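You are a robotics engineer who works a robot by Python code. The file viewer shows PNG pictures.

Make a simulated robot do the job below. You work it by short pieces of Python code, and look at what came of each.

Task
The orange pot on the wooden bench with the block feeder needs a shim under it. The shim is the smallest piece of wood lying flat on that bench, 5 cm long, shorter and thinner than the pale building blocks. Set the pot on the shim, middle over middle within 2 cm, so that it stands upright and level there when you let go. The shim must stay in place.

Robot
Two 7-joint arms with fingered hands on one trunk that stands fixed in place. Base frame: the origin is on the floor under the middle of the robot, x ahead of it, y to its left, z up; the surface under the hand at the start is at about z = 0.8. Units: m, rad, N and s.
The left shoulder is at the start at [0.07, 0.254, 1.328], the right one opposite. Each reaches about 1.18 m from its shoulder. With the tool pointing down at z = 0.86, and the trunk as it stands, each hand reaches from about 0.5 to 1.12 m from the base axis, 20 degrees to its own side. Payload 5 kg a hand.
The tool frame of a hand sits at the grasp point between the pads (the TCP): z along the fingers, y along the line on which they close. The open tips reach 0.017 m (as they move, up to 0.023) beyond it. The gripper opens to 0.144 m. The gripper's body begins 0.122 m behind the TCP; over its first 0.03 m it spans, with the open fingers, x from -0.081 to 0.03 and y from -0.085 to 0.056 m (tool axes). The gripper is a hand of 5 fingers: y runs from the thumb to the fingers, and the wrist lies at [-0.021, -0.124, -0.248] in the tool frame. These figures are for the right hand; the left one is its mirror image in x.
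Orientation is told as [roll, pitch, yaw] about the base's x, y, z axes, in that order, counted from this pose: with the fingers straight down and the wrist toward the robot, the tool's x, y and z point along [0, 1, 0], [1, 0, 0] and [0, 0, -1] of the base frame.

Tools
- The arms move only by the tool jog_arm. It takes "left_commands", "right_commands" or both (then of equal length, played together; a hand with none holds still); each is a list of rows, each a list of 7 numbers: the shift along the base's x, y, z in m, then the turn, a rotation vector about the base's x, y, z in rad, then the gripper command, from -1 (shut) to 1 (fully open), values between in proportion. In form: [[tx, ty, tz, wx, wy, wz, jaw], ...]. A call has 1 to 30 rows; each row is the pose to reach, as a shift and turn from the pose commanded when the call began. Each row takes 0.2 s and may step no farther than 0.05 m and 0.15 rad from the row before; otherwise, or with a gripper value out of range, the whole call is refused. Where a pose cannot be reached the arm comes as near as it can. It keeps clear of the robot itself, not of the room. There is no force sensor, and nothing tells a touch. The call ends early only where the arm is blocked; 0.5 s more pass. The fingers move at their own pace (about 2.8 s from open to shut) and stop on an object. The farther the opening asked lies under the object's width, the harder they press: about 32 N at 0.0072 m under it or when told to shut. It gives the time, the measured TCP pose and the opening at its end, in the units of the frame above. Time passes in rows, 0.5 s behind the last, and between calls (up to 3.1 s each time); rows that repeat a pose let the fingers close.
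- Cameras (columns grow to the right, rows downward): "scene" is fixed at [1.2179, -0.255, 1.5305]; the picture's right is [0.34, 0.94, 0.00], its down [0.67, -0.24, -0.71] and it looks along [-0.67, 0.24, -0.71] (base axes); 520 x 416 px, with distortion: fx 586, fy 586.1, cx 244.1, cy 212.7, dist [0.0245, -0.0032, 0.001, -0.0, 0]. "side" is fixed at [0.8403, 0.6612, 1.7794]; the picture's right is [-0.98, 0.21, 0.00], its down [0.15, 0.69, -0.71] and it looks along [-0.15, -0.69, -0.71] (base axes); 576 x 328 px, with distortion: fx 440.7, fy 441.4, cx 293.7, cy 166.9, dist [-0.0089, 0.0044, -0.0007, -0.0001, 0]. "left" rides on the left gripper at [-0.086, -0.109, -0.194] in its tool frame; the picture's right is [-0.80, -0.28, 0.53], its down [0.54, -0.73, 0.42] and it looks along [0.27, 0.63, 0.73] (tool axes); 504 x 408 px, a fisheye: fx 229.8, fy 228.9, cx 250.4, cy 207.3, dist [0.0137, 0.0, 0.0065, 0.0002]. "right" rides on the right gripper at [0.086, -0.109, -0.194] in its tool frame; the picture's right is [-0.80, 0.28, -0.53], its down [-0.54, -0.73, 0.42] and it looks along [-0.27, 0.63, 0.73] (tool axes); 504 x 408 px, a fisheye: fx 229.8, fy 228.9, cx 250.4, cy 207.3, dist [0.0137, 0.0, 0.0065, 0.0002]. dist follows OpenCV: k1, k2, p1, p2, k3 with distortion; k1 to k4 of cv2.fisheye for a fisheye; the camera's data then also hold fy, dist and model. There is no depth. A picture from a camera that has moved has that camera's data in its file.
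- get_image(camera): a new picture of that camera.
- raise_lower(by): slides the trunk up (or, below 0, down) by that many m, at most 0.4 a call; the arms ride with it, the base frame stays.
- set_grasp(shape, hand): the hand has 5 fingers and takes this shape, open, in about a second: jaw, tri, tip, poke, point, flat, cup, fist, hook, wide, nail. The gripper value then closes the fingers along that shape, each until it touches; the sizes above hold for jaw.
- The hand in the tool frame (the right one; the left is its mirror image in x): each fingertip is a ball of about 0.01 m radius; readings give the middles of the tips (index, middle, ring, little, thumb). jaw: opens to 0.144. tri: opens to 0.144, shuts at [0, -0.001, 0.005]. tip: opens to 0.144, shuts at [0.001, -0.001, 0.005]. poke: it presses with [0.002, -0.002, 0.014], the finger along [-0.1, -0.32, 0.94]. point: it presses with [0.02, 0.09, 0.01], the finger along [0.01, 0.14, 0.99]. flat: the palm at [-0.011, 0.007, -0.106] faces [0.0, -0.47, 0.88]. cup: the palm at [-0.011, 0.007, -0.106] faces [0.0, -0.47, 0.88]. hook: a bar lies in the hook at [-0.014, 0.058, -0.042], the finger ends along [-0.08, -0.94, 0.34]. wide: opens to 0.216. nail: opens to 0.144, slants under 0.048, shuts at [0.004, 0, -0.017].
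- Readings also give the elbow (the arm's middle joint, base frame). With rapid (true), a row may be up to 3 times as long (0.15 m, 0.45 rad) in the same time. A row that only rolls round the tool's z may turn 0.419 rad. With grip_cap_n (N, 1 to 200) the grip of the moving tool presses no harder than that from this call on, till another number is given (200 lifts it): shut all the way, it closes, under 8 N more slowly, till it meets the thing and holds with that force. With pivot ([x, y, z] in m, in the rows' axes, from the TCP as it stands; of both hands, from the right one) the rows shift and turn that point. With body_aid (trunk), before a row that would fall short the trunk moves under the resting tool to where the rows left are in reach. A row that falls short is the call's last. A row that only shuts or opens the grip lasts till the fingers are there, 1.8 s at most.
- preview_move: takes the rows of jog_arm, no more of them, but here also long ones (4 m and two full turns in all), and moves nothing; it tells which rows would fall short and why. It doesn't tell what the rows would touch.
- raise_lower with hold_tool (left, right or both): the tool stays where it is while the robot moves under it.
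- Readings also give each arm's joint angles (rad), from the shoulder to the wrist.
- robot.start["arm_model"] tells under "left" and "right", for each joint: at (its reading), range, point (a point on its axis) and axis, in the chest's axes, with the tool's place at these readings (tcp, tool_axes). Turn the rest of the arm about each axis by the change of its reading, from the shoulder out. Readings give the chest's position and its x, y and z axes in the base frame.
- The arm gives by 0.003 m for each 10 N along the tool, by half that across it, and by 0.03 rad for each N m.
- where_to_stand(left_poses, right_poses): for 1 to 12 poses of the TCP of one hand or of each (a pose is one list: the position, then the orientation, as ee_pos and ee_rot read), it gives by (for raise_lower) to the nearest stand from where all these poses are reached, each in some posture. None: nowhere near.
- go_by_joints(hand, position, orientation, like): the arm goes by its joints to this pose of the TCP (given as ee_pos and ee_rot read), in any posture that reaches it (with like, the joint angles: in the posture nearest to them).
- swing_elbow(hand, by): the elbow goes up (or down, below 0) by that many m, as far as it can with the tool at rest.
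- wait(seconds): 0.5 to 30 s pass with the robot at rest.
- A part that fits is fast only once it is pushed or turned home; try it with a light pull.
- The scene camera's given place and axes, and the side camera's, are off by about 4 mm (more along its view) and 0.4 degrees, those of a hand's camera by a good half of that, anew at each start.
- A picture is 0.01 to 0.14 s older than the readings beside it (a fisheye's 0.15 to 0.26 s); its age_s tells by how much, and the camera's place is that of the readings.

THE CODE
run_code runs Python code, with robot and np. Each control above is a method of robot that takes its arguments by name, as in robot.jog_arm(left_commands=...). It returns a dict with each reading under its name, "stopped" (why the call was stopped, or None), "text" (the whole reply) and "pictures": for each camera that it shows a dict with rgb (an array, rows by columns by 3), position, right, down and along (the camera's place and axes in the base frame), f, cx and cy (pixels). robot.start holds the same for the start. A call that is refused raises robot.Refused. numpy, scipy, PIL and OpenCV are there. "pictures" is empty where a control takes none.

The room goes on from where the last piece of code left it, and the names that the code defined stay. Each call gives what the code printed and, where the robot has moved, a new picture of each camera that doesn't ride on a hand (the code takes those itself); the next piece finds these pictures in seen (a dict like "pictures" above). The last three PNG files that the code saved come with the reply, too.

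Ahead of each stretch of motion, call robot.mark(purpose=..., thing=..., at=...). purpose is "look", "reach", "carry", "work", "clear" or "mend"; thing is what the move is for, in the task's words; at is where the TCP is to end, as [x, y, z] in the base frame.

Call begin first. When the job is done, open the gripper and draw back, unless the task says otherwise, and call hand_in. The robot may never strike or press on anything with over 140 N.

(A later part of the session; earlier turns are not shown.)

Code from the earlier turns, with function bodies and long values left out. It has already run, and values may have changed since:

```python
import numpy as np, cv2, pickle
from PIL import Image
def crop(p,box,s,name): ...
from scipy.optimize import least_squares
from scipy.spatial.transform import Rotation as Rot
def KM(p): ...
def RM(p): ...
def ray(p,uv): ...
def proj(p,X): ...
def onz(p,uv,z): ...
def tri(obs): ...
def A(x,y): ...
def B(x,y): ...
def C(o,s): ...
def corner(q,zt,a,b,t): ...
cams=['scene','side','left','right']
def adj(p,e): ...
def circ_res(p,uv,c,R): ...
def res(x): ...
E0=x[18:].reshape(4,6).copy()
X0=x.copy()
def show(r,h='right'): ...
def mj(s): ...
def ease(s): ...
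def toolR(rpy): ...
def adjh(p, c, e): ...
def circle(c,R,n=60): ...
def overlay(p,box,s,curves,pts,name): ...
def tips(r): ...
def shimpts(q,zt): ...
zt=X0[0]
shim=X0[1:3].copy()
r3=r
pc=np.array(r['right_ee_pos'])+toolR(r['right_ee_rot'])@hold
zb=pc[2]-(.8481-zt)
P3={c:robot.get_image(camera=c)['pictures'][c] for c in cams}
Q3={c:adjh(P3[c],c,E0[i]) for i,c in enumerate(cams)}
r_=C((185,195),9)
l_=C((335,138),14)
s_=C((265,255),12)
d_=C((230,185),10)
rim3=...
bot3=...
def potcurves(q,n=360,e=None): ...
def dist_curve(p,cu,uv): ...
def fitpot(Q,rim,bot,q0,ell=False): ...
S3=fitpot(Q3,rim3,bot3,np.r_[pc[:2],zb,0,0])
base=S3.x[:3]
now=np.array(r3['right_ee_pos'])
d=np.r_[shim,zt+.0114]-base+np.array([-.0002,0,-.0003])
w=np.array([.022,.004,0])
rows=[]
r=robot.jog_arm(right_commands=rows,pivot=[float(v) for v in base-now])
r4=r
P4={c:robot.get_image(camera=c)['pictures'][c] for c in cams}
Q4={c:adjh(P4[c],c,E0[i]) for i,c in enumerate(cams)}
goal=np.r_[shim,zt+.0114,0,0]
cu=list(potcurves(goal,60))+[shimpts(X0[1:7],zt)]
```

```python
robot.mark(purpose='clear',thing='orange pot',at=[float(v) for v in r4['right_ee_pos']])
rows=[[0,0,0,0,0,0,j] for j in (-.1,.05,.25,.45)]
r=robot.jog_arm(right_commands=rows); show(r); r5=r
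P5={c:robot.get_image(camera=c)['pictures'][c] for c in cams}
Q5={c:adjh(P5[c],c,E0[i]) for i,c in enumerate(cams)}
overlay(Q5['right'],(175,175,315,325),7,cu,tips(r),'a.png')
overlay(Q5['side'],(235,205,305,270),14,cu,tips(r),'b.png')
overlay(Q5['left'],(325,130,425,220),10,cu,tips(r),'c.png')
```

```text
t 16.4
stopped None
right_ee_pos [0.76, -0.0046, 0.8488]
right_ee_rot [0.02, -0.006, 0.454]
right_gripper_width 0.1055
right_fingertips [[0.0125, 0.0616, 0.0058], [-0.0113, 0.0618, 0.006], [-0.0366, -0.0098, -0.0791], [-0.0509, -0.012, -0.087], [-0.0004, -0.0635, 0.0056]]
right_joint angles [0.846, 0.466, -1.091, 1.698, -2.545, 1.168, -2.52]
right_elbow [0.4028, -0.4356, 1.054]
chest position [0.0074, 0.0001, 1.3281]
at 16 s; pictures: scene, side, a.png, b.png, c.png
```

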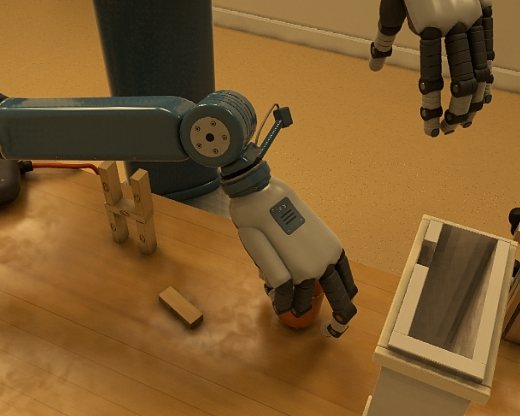

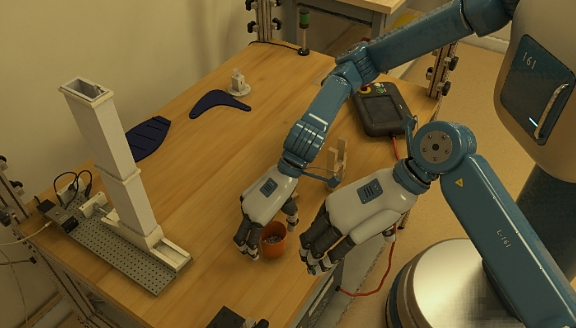

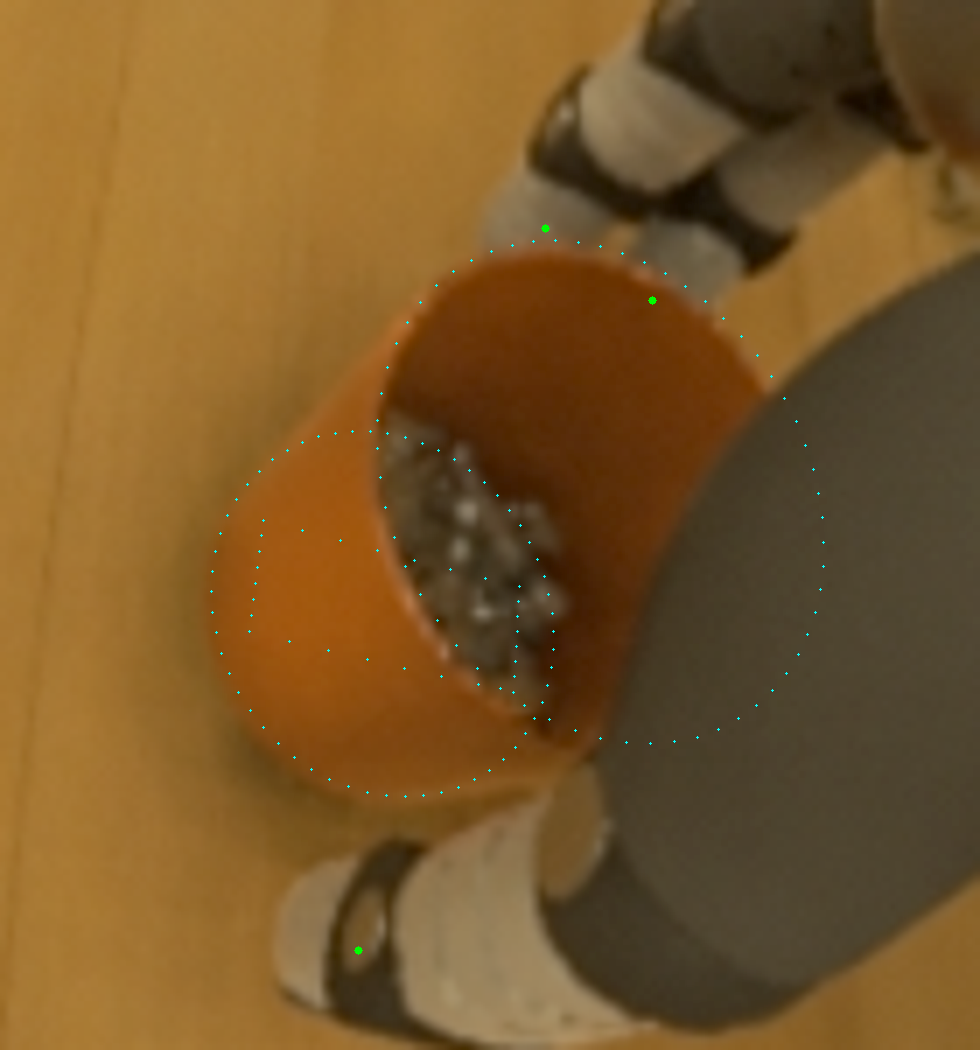

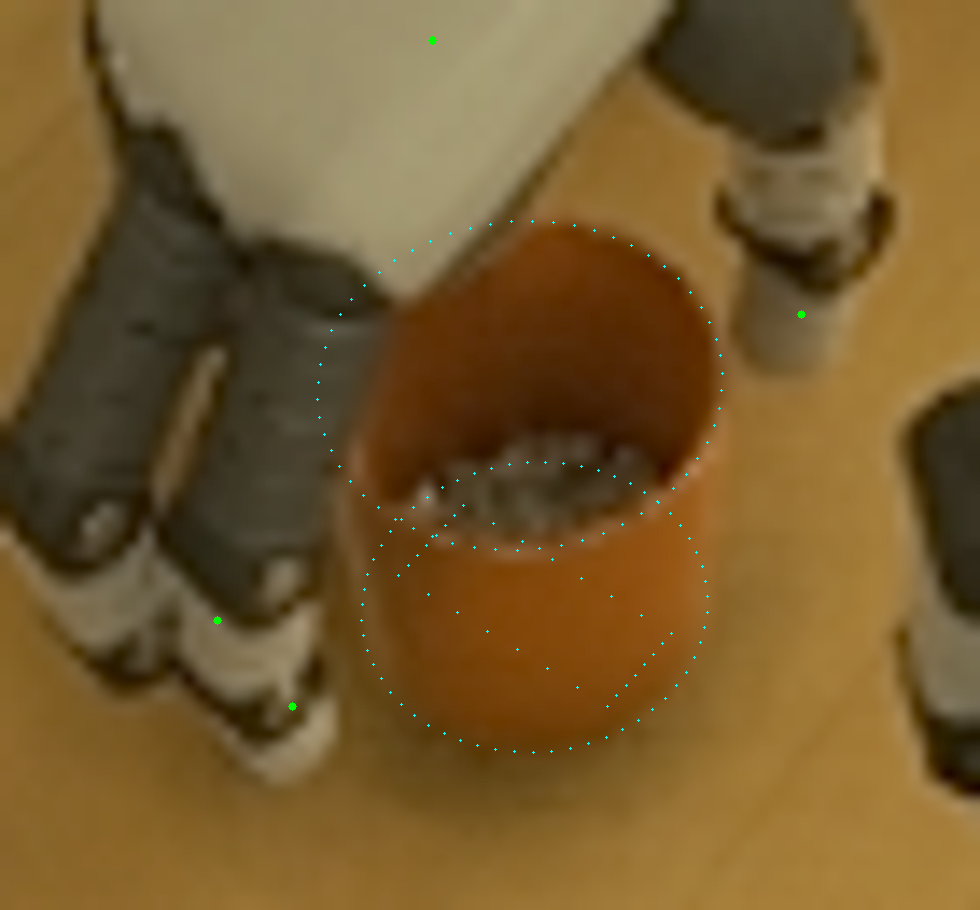

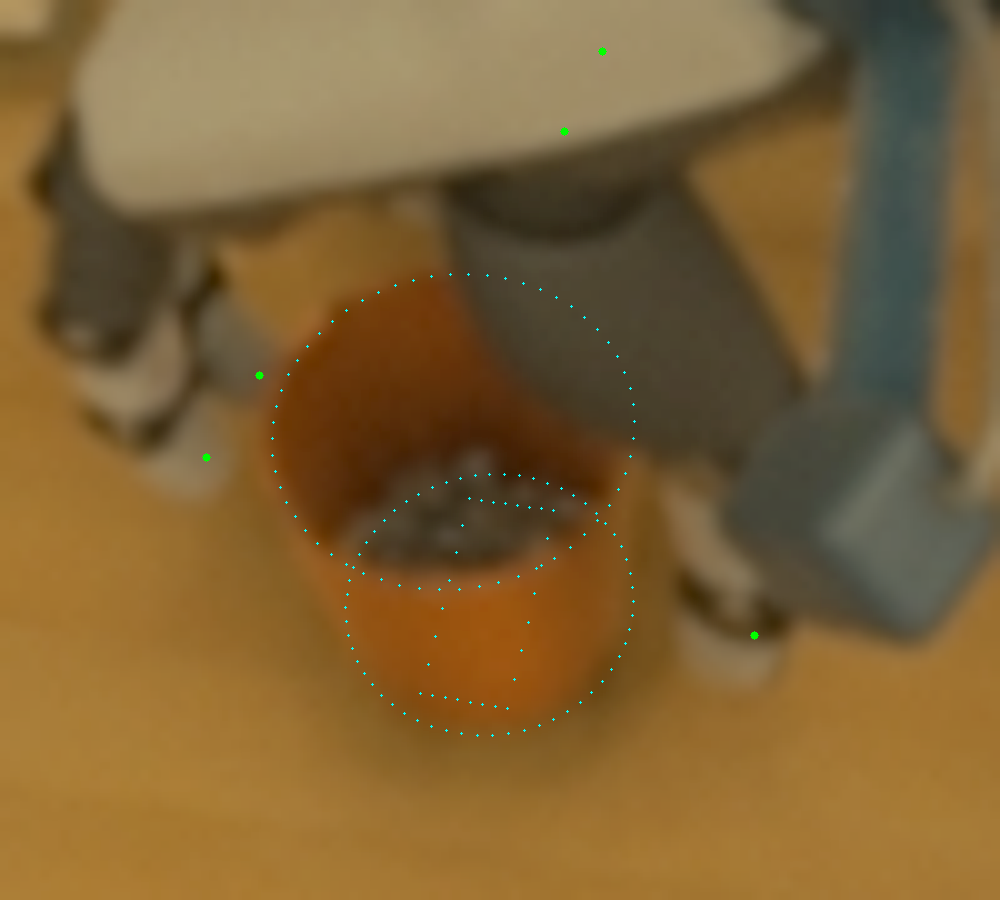

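```python
now=np.array(r5['right_ee_pos']); end=np.array([.75,-.12,1.02]); d=end-now
robot.mark(purpose='clear',thing='orange pot',at=[float(v) for v in end])
rows=[];N=11
for i in range(1,N+1):
    u=i/N; sz=ease(min(1,u/.85)); s=ease(np.clip((u-.36)/.64,0,1))
    rows.append([d[0]*s,d[1]*s,d[2]*sz,0,0,-.1*s,min(1,.45+.8*u)])
r=robot.jog_arm(right_commands=rows); show(r); r6=r
P6={c:robot.get_image(camera=c)['pictures'][c] for c in cams}
Q6={c:adjh(P6[c],c,E0[i]) for i,c in enumerate(cams)}
def boxat(p,h):
    u=proj(p,[*shim,.84])[0].astype(int); return (int(u[0]-h),int(u[1]-h),int(u[0]+h),int(u[1]+h))
ims=[]
for c,h in (('scene',45),('side',30),('left',36),('right',45)):
    overlay(Q6[c],boxat(Q6[c],h),360//h,cu[:2],[],'t.png'); ims.append(np.array(Image.open('t.png')))
import os; os.remove('t.png')
Image.fromarray(np.vstack([np.hstack(ims[:2]),np.hstack(ims[2:])])).save('a.png')
```

```text
t 19.2
stopped None
right_ee_pos [0.751, -0.1193, 1.021]
right_ee_rot [0.023, -0.002, 0.351]
right_gripper_width 0.1402
right_fingertips [[0.0124, 0.0816, 0.0049], [-0.0129, 0.0806, 0.006], [-0.0366, -0.0098, -0.0791], [-0.0509, -0.012, -0.087], [0.0008, -0.0828, 0.0026]]
right_joint angles [0.972, 0.67, -0.923, 1.927, -2.327, 1.405, -2.491]
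right_elbow [0.3964, -0.5192, 1.1264]
chest position [0.0073, 0.0012, 1.3267]
at 19 s; pictures: scene, side, a.png
```

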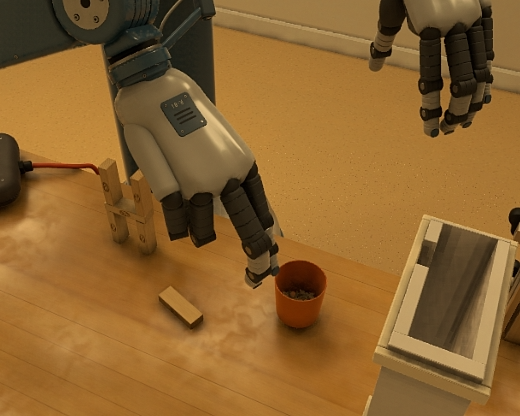

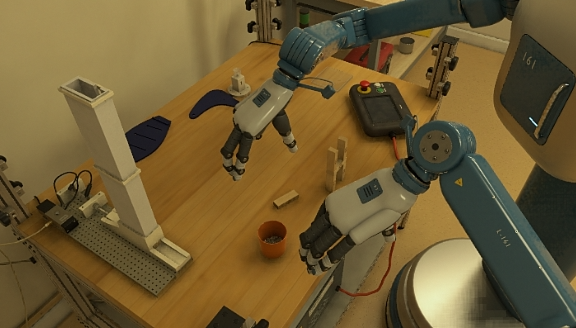

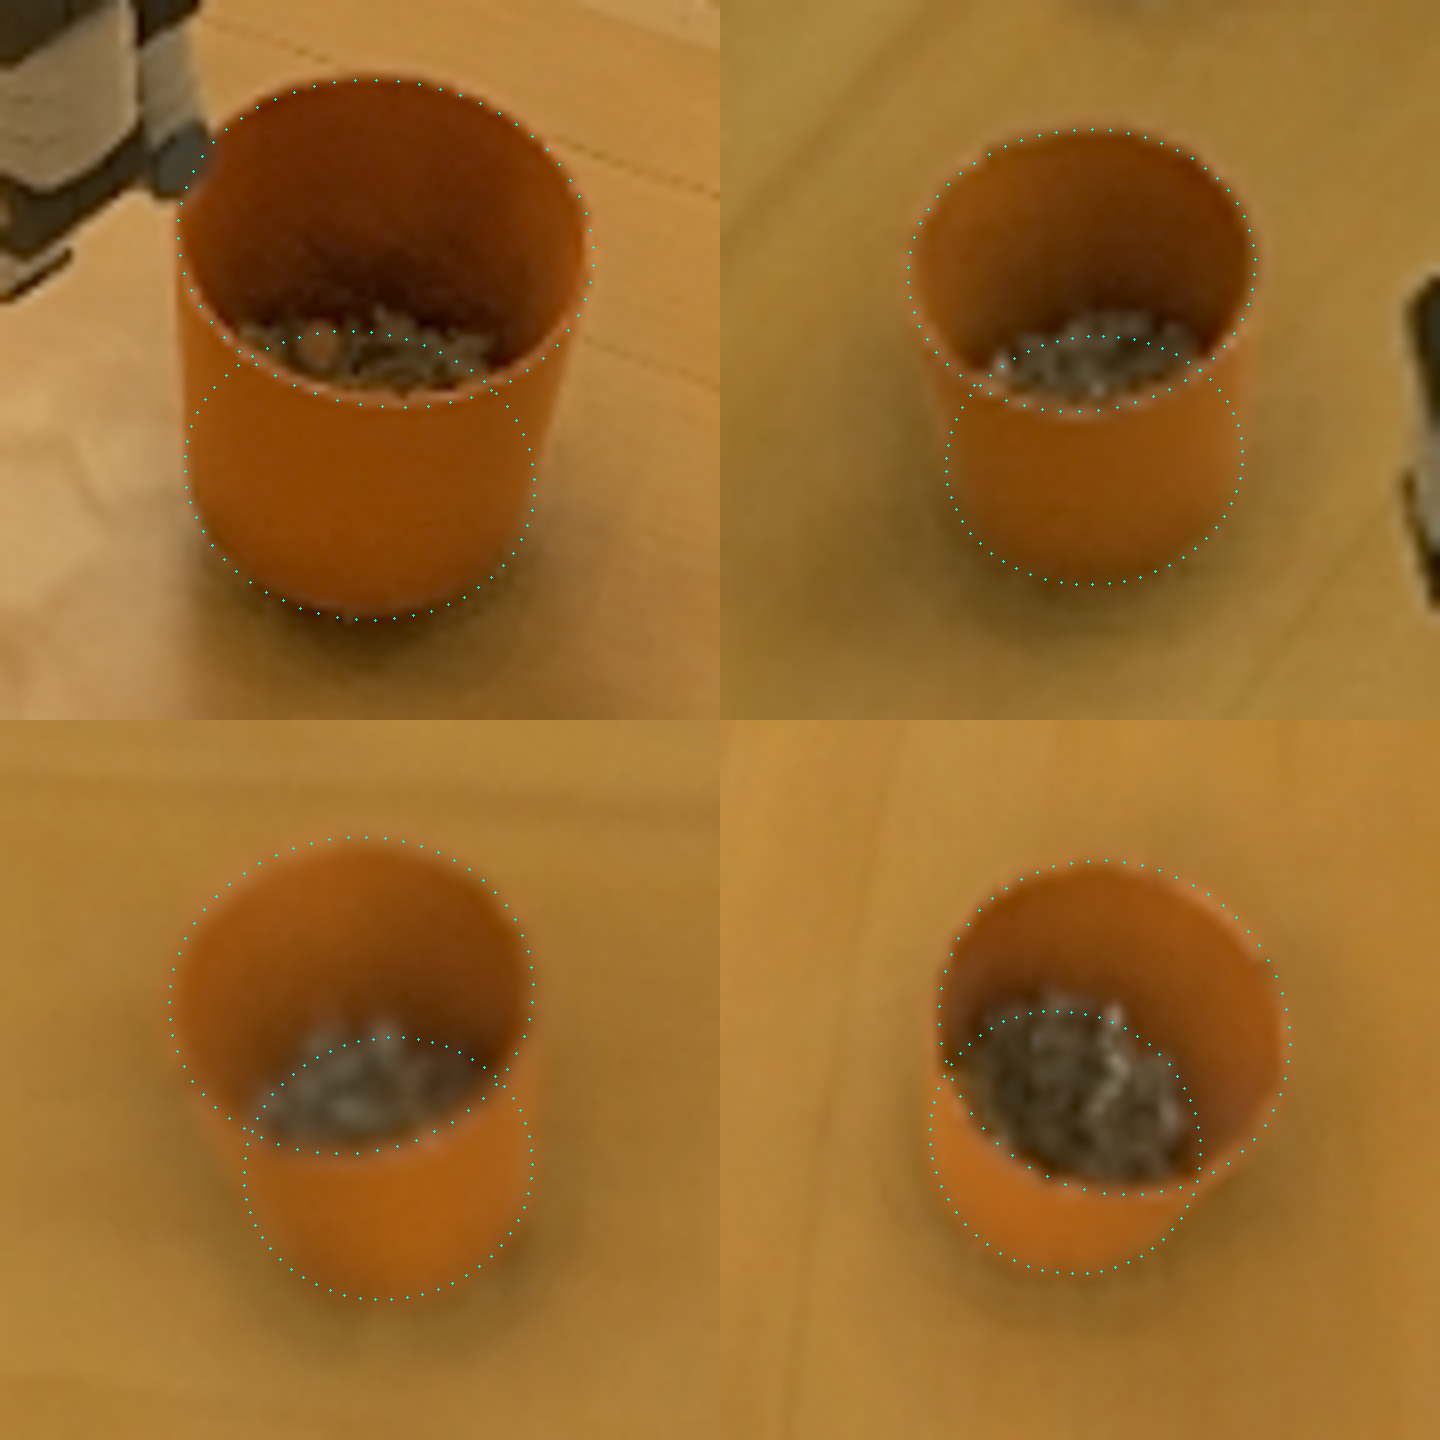

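Request:
hand_in()

```text
Handed in.
```

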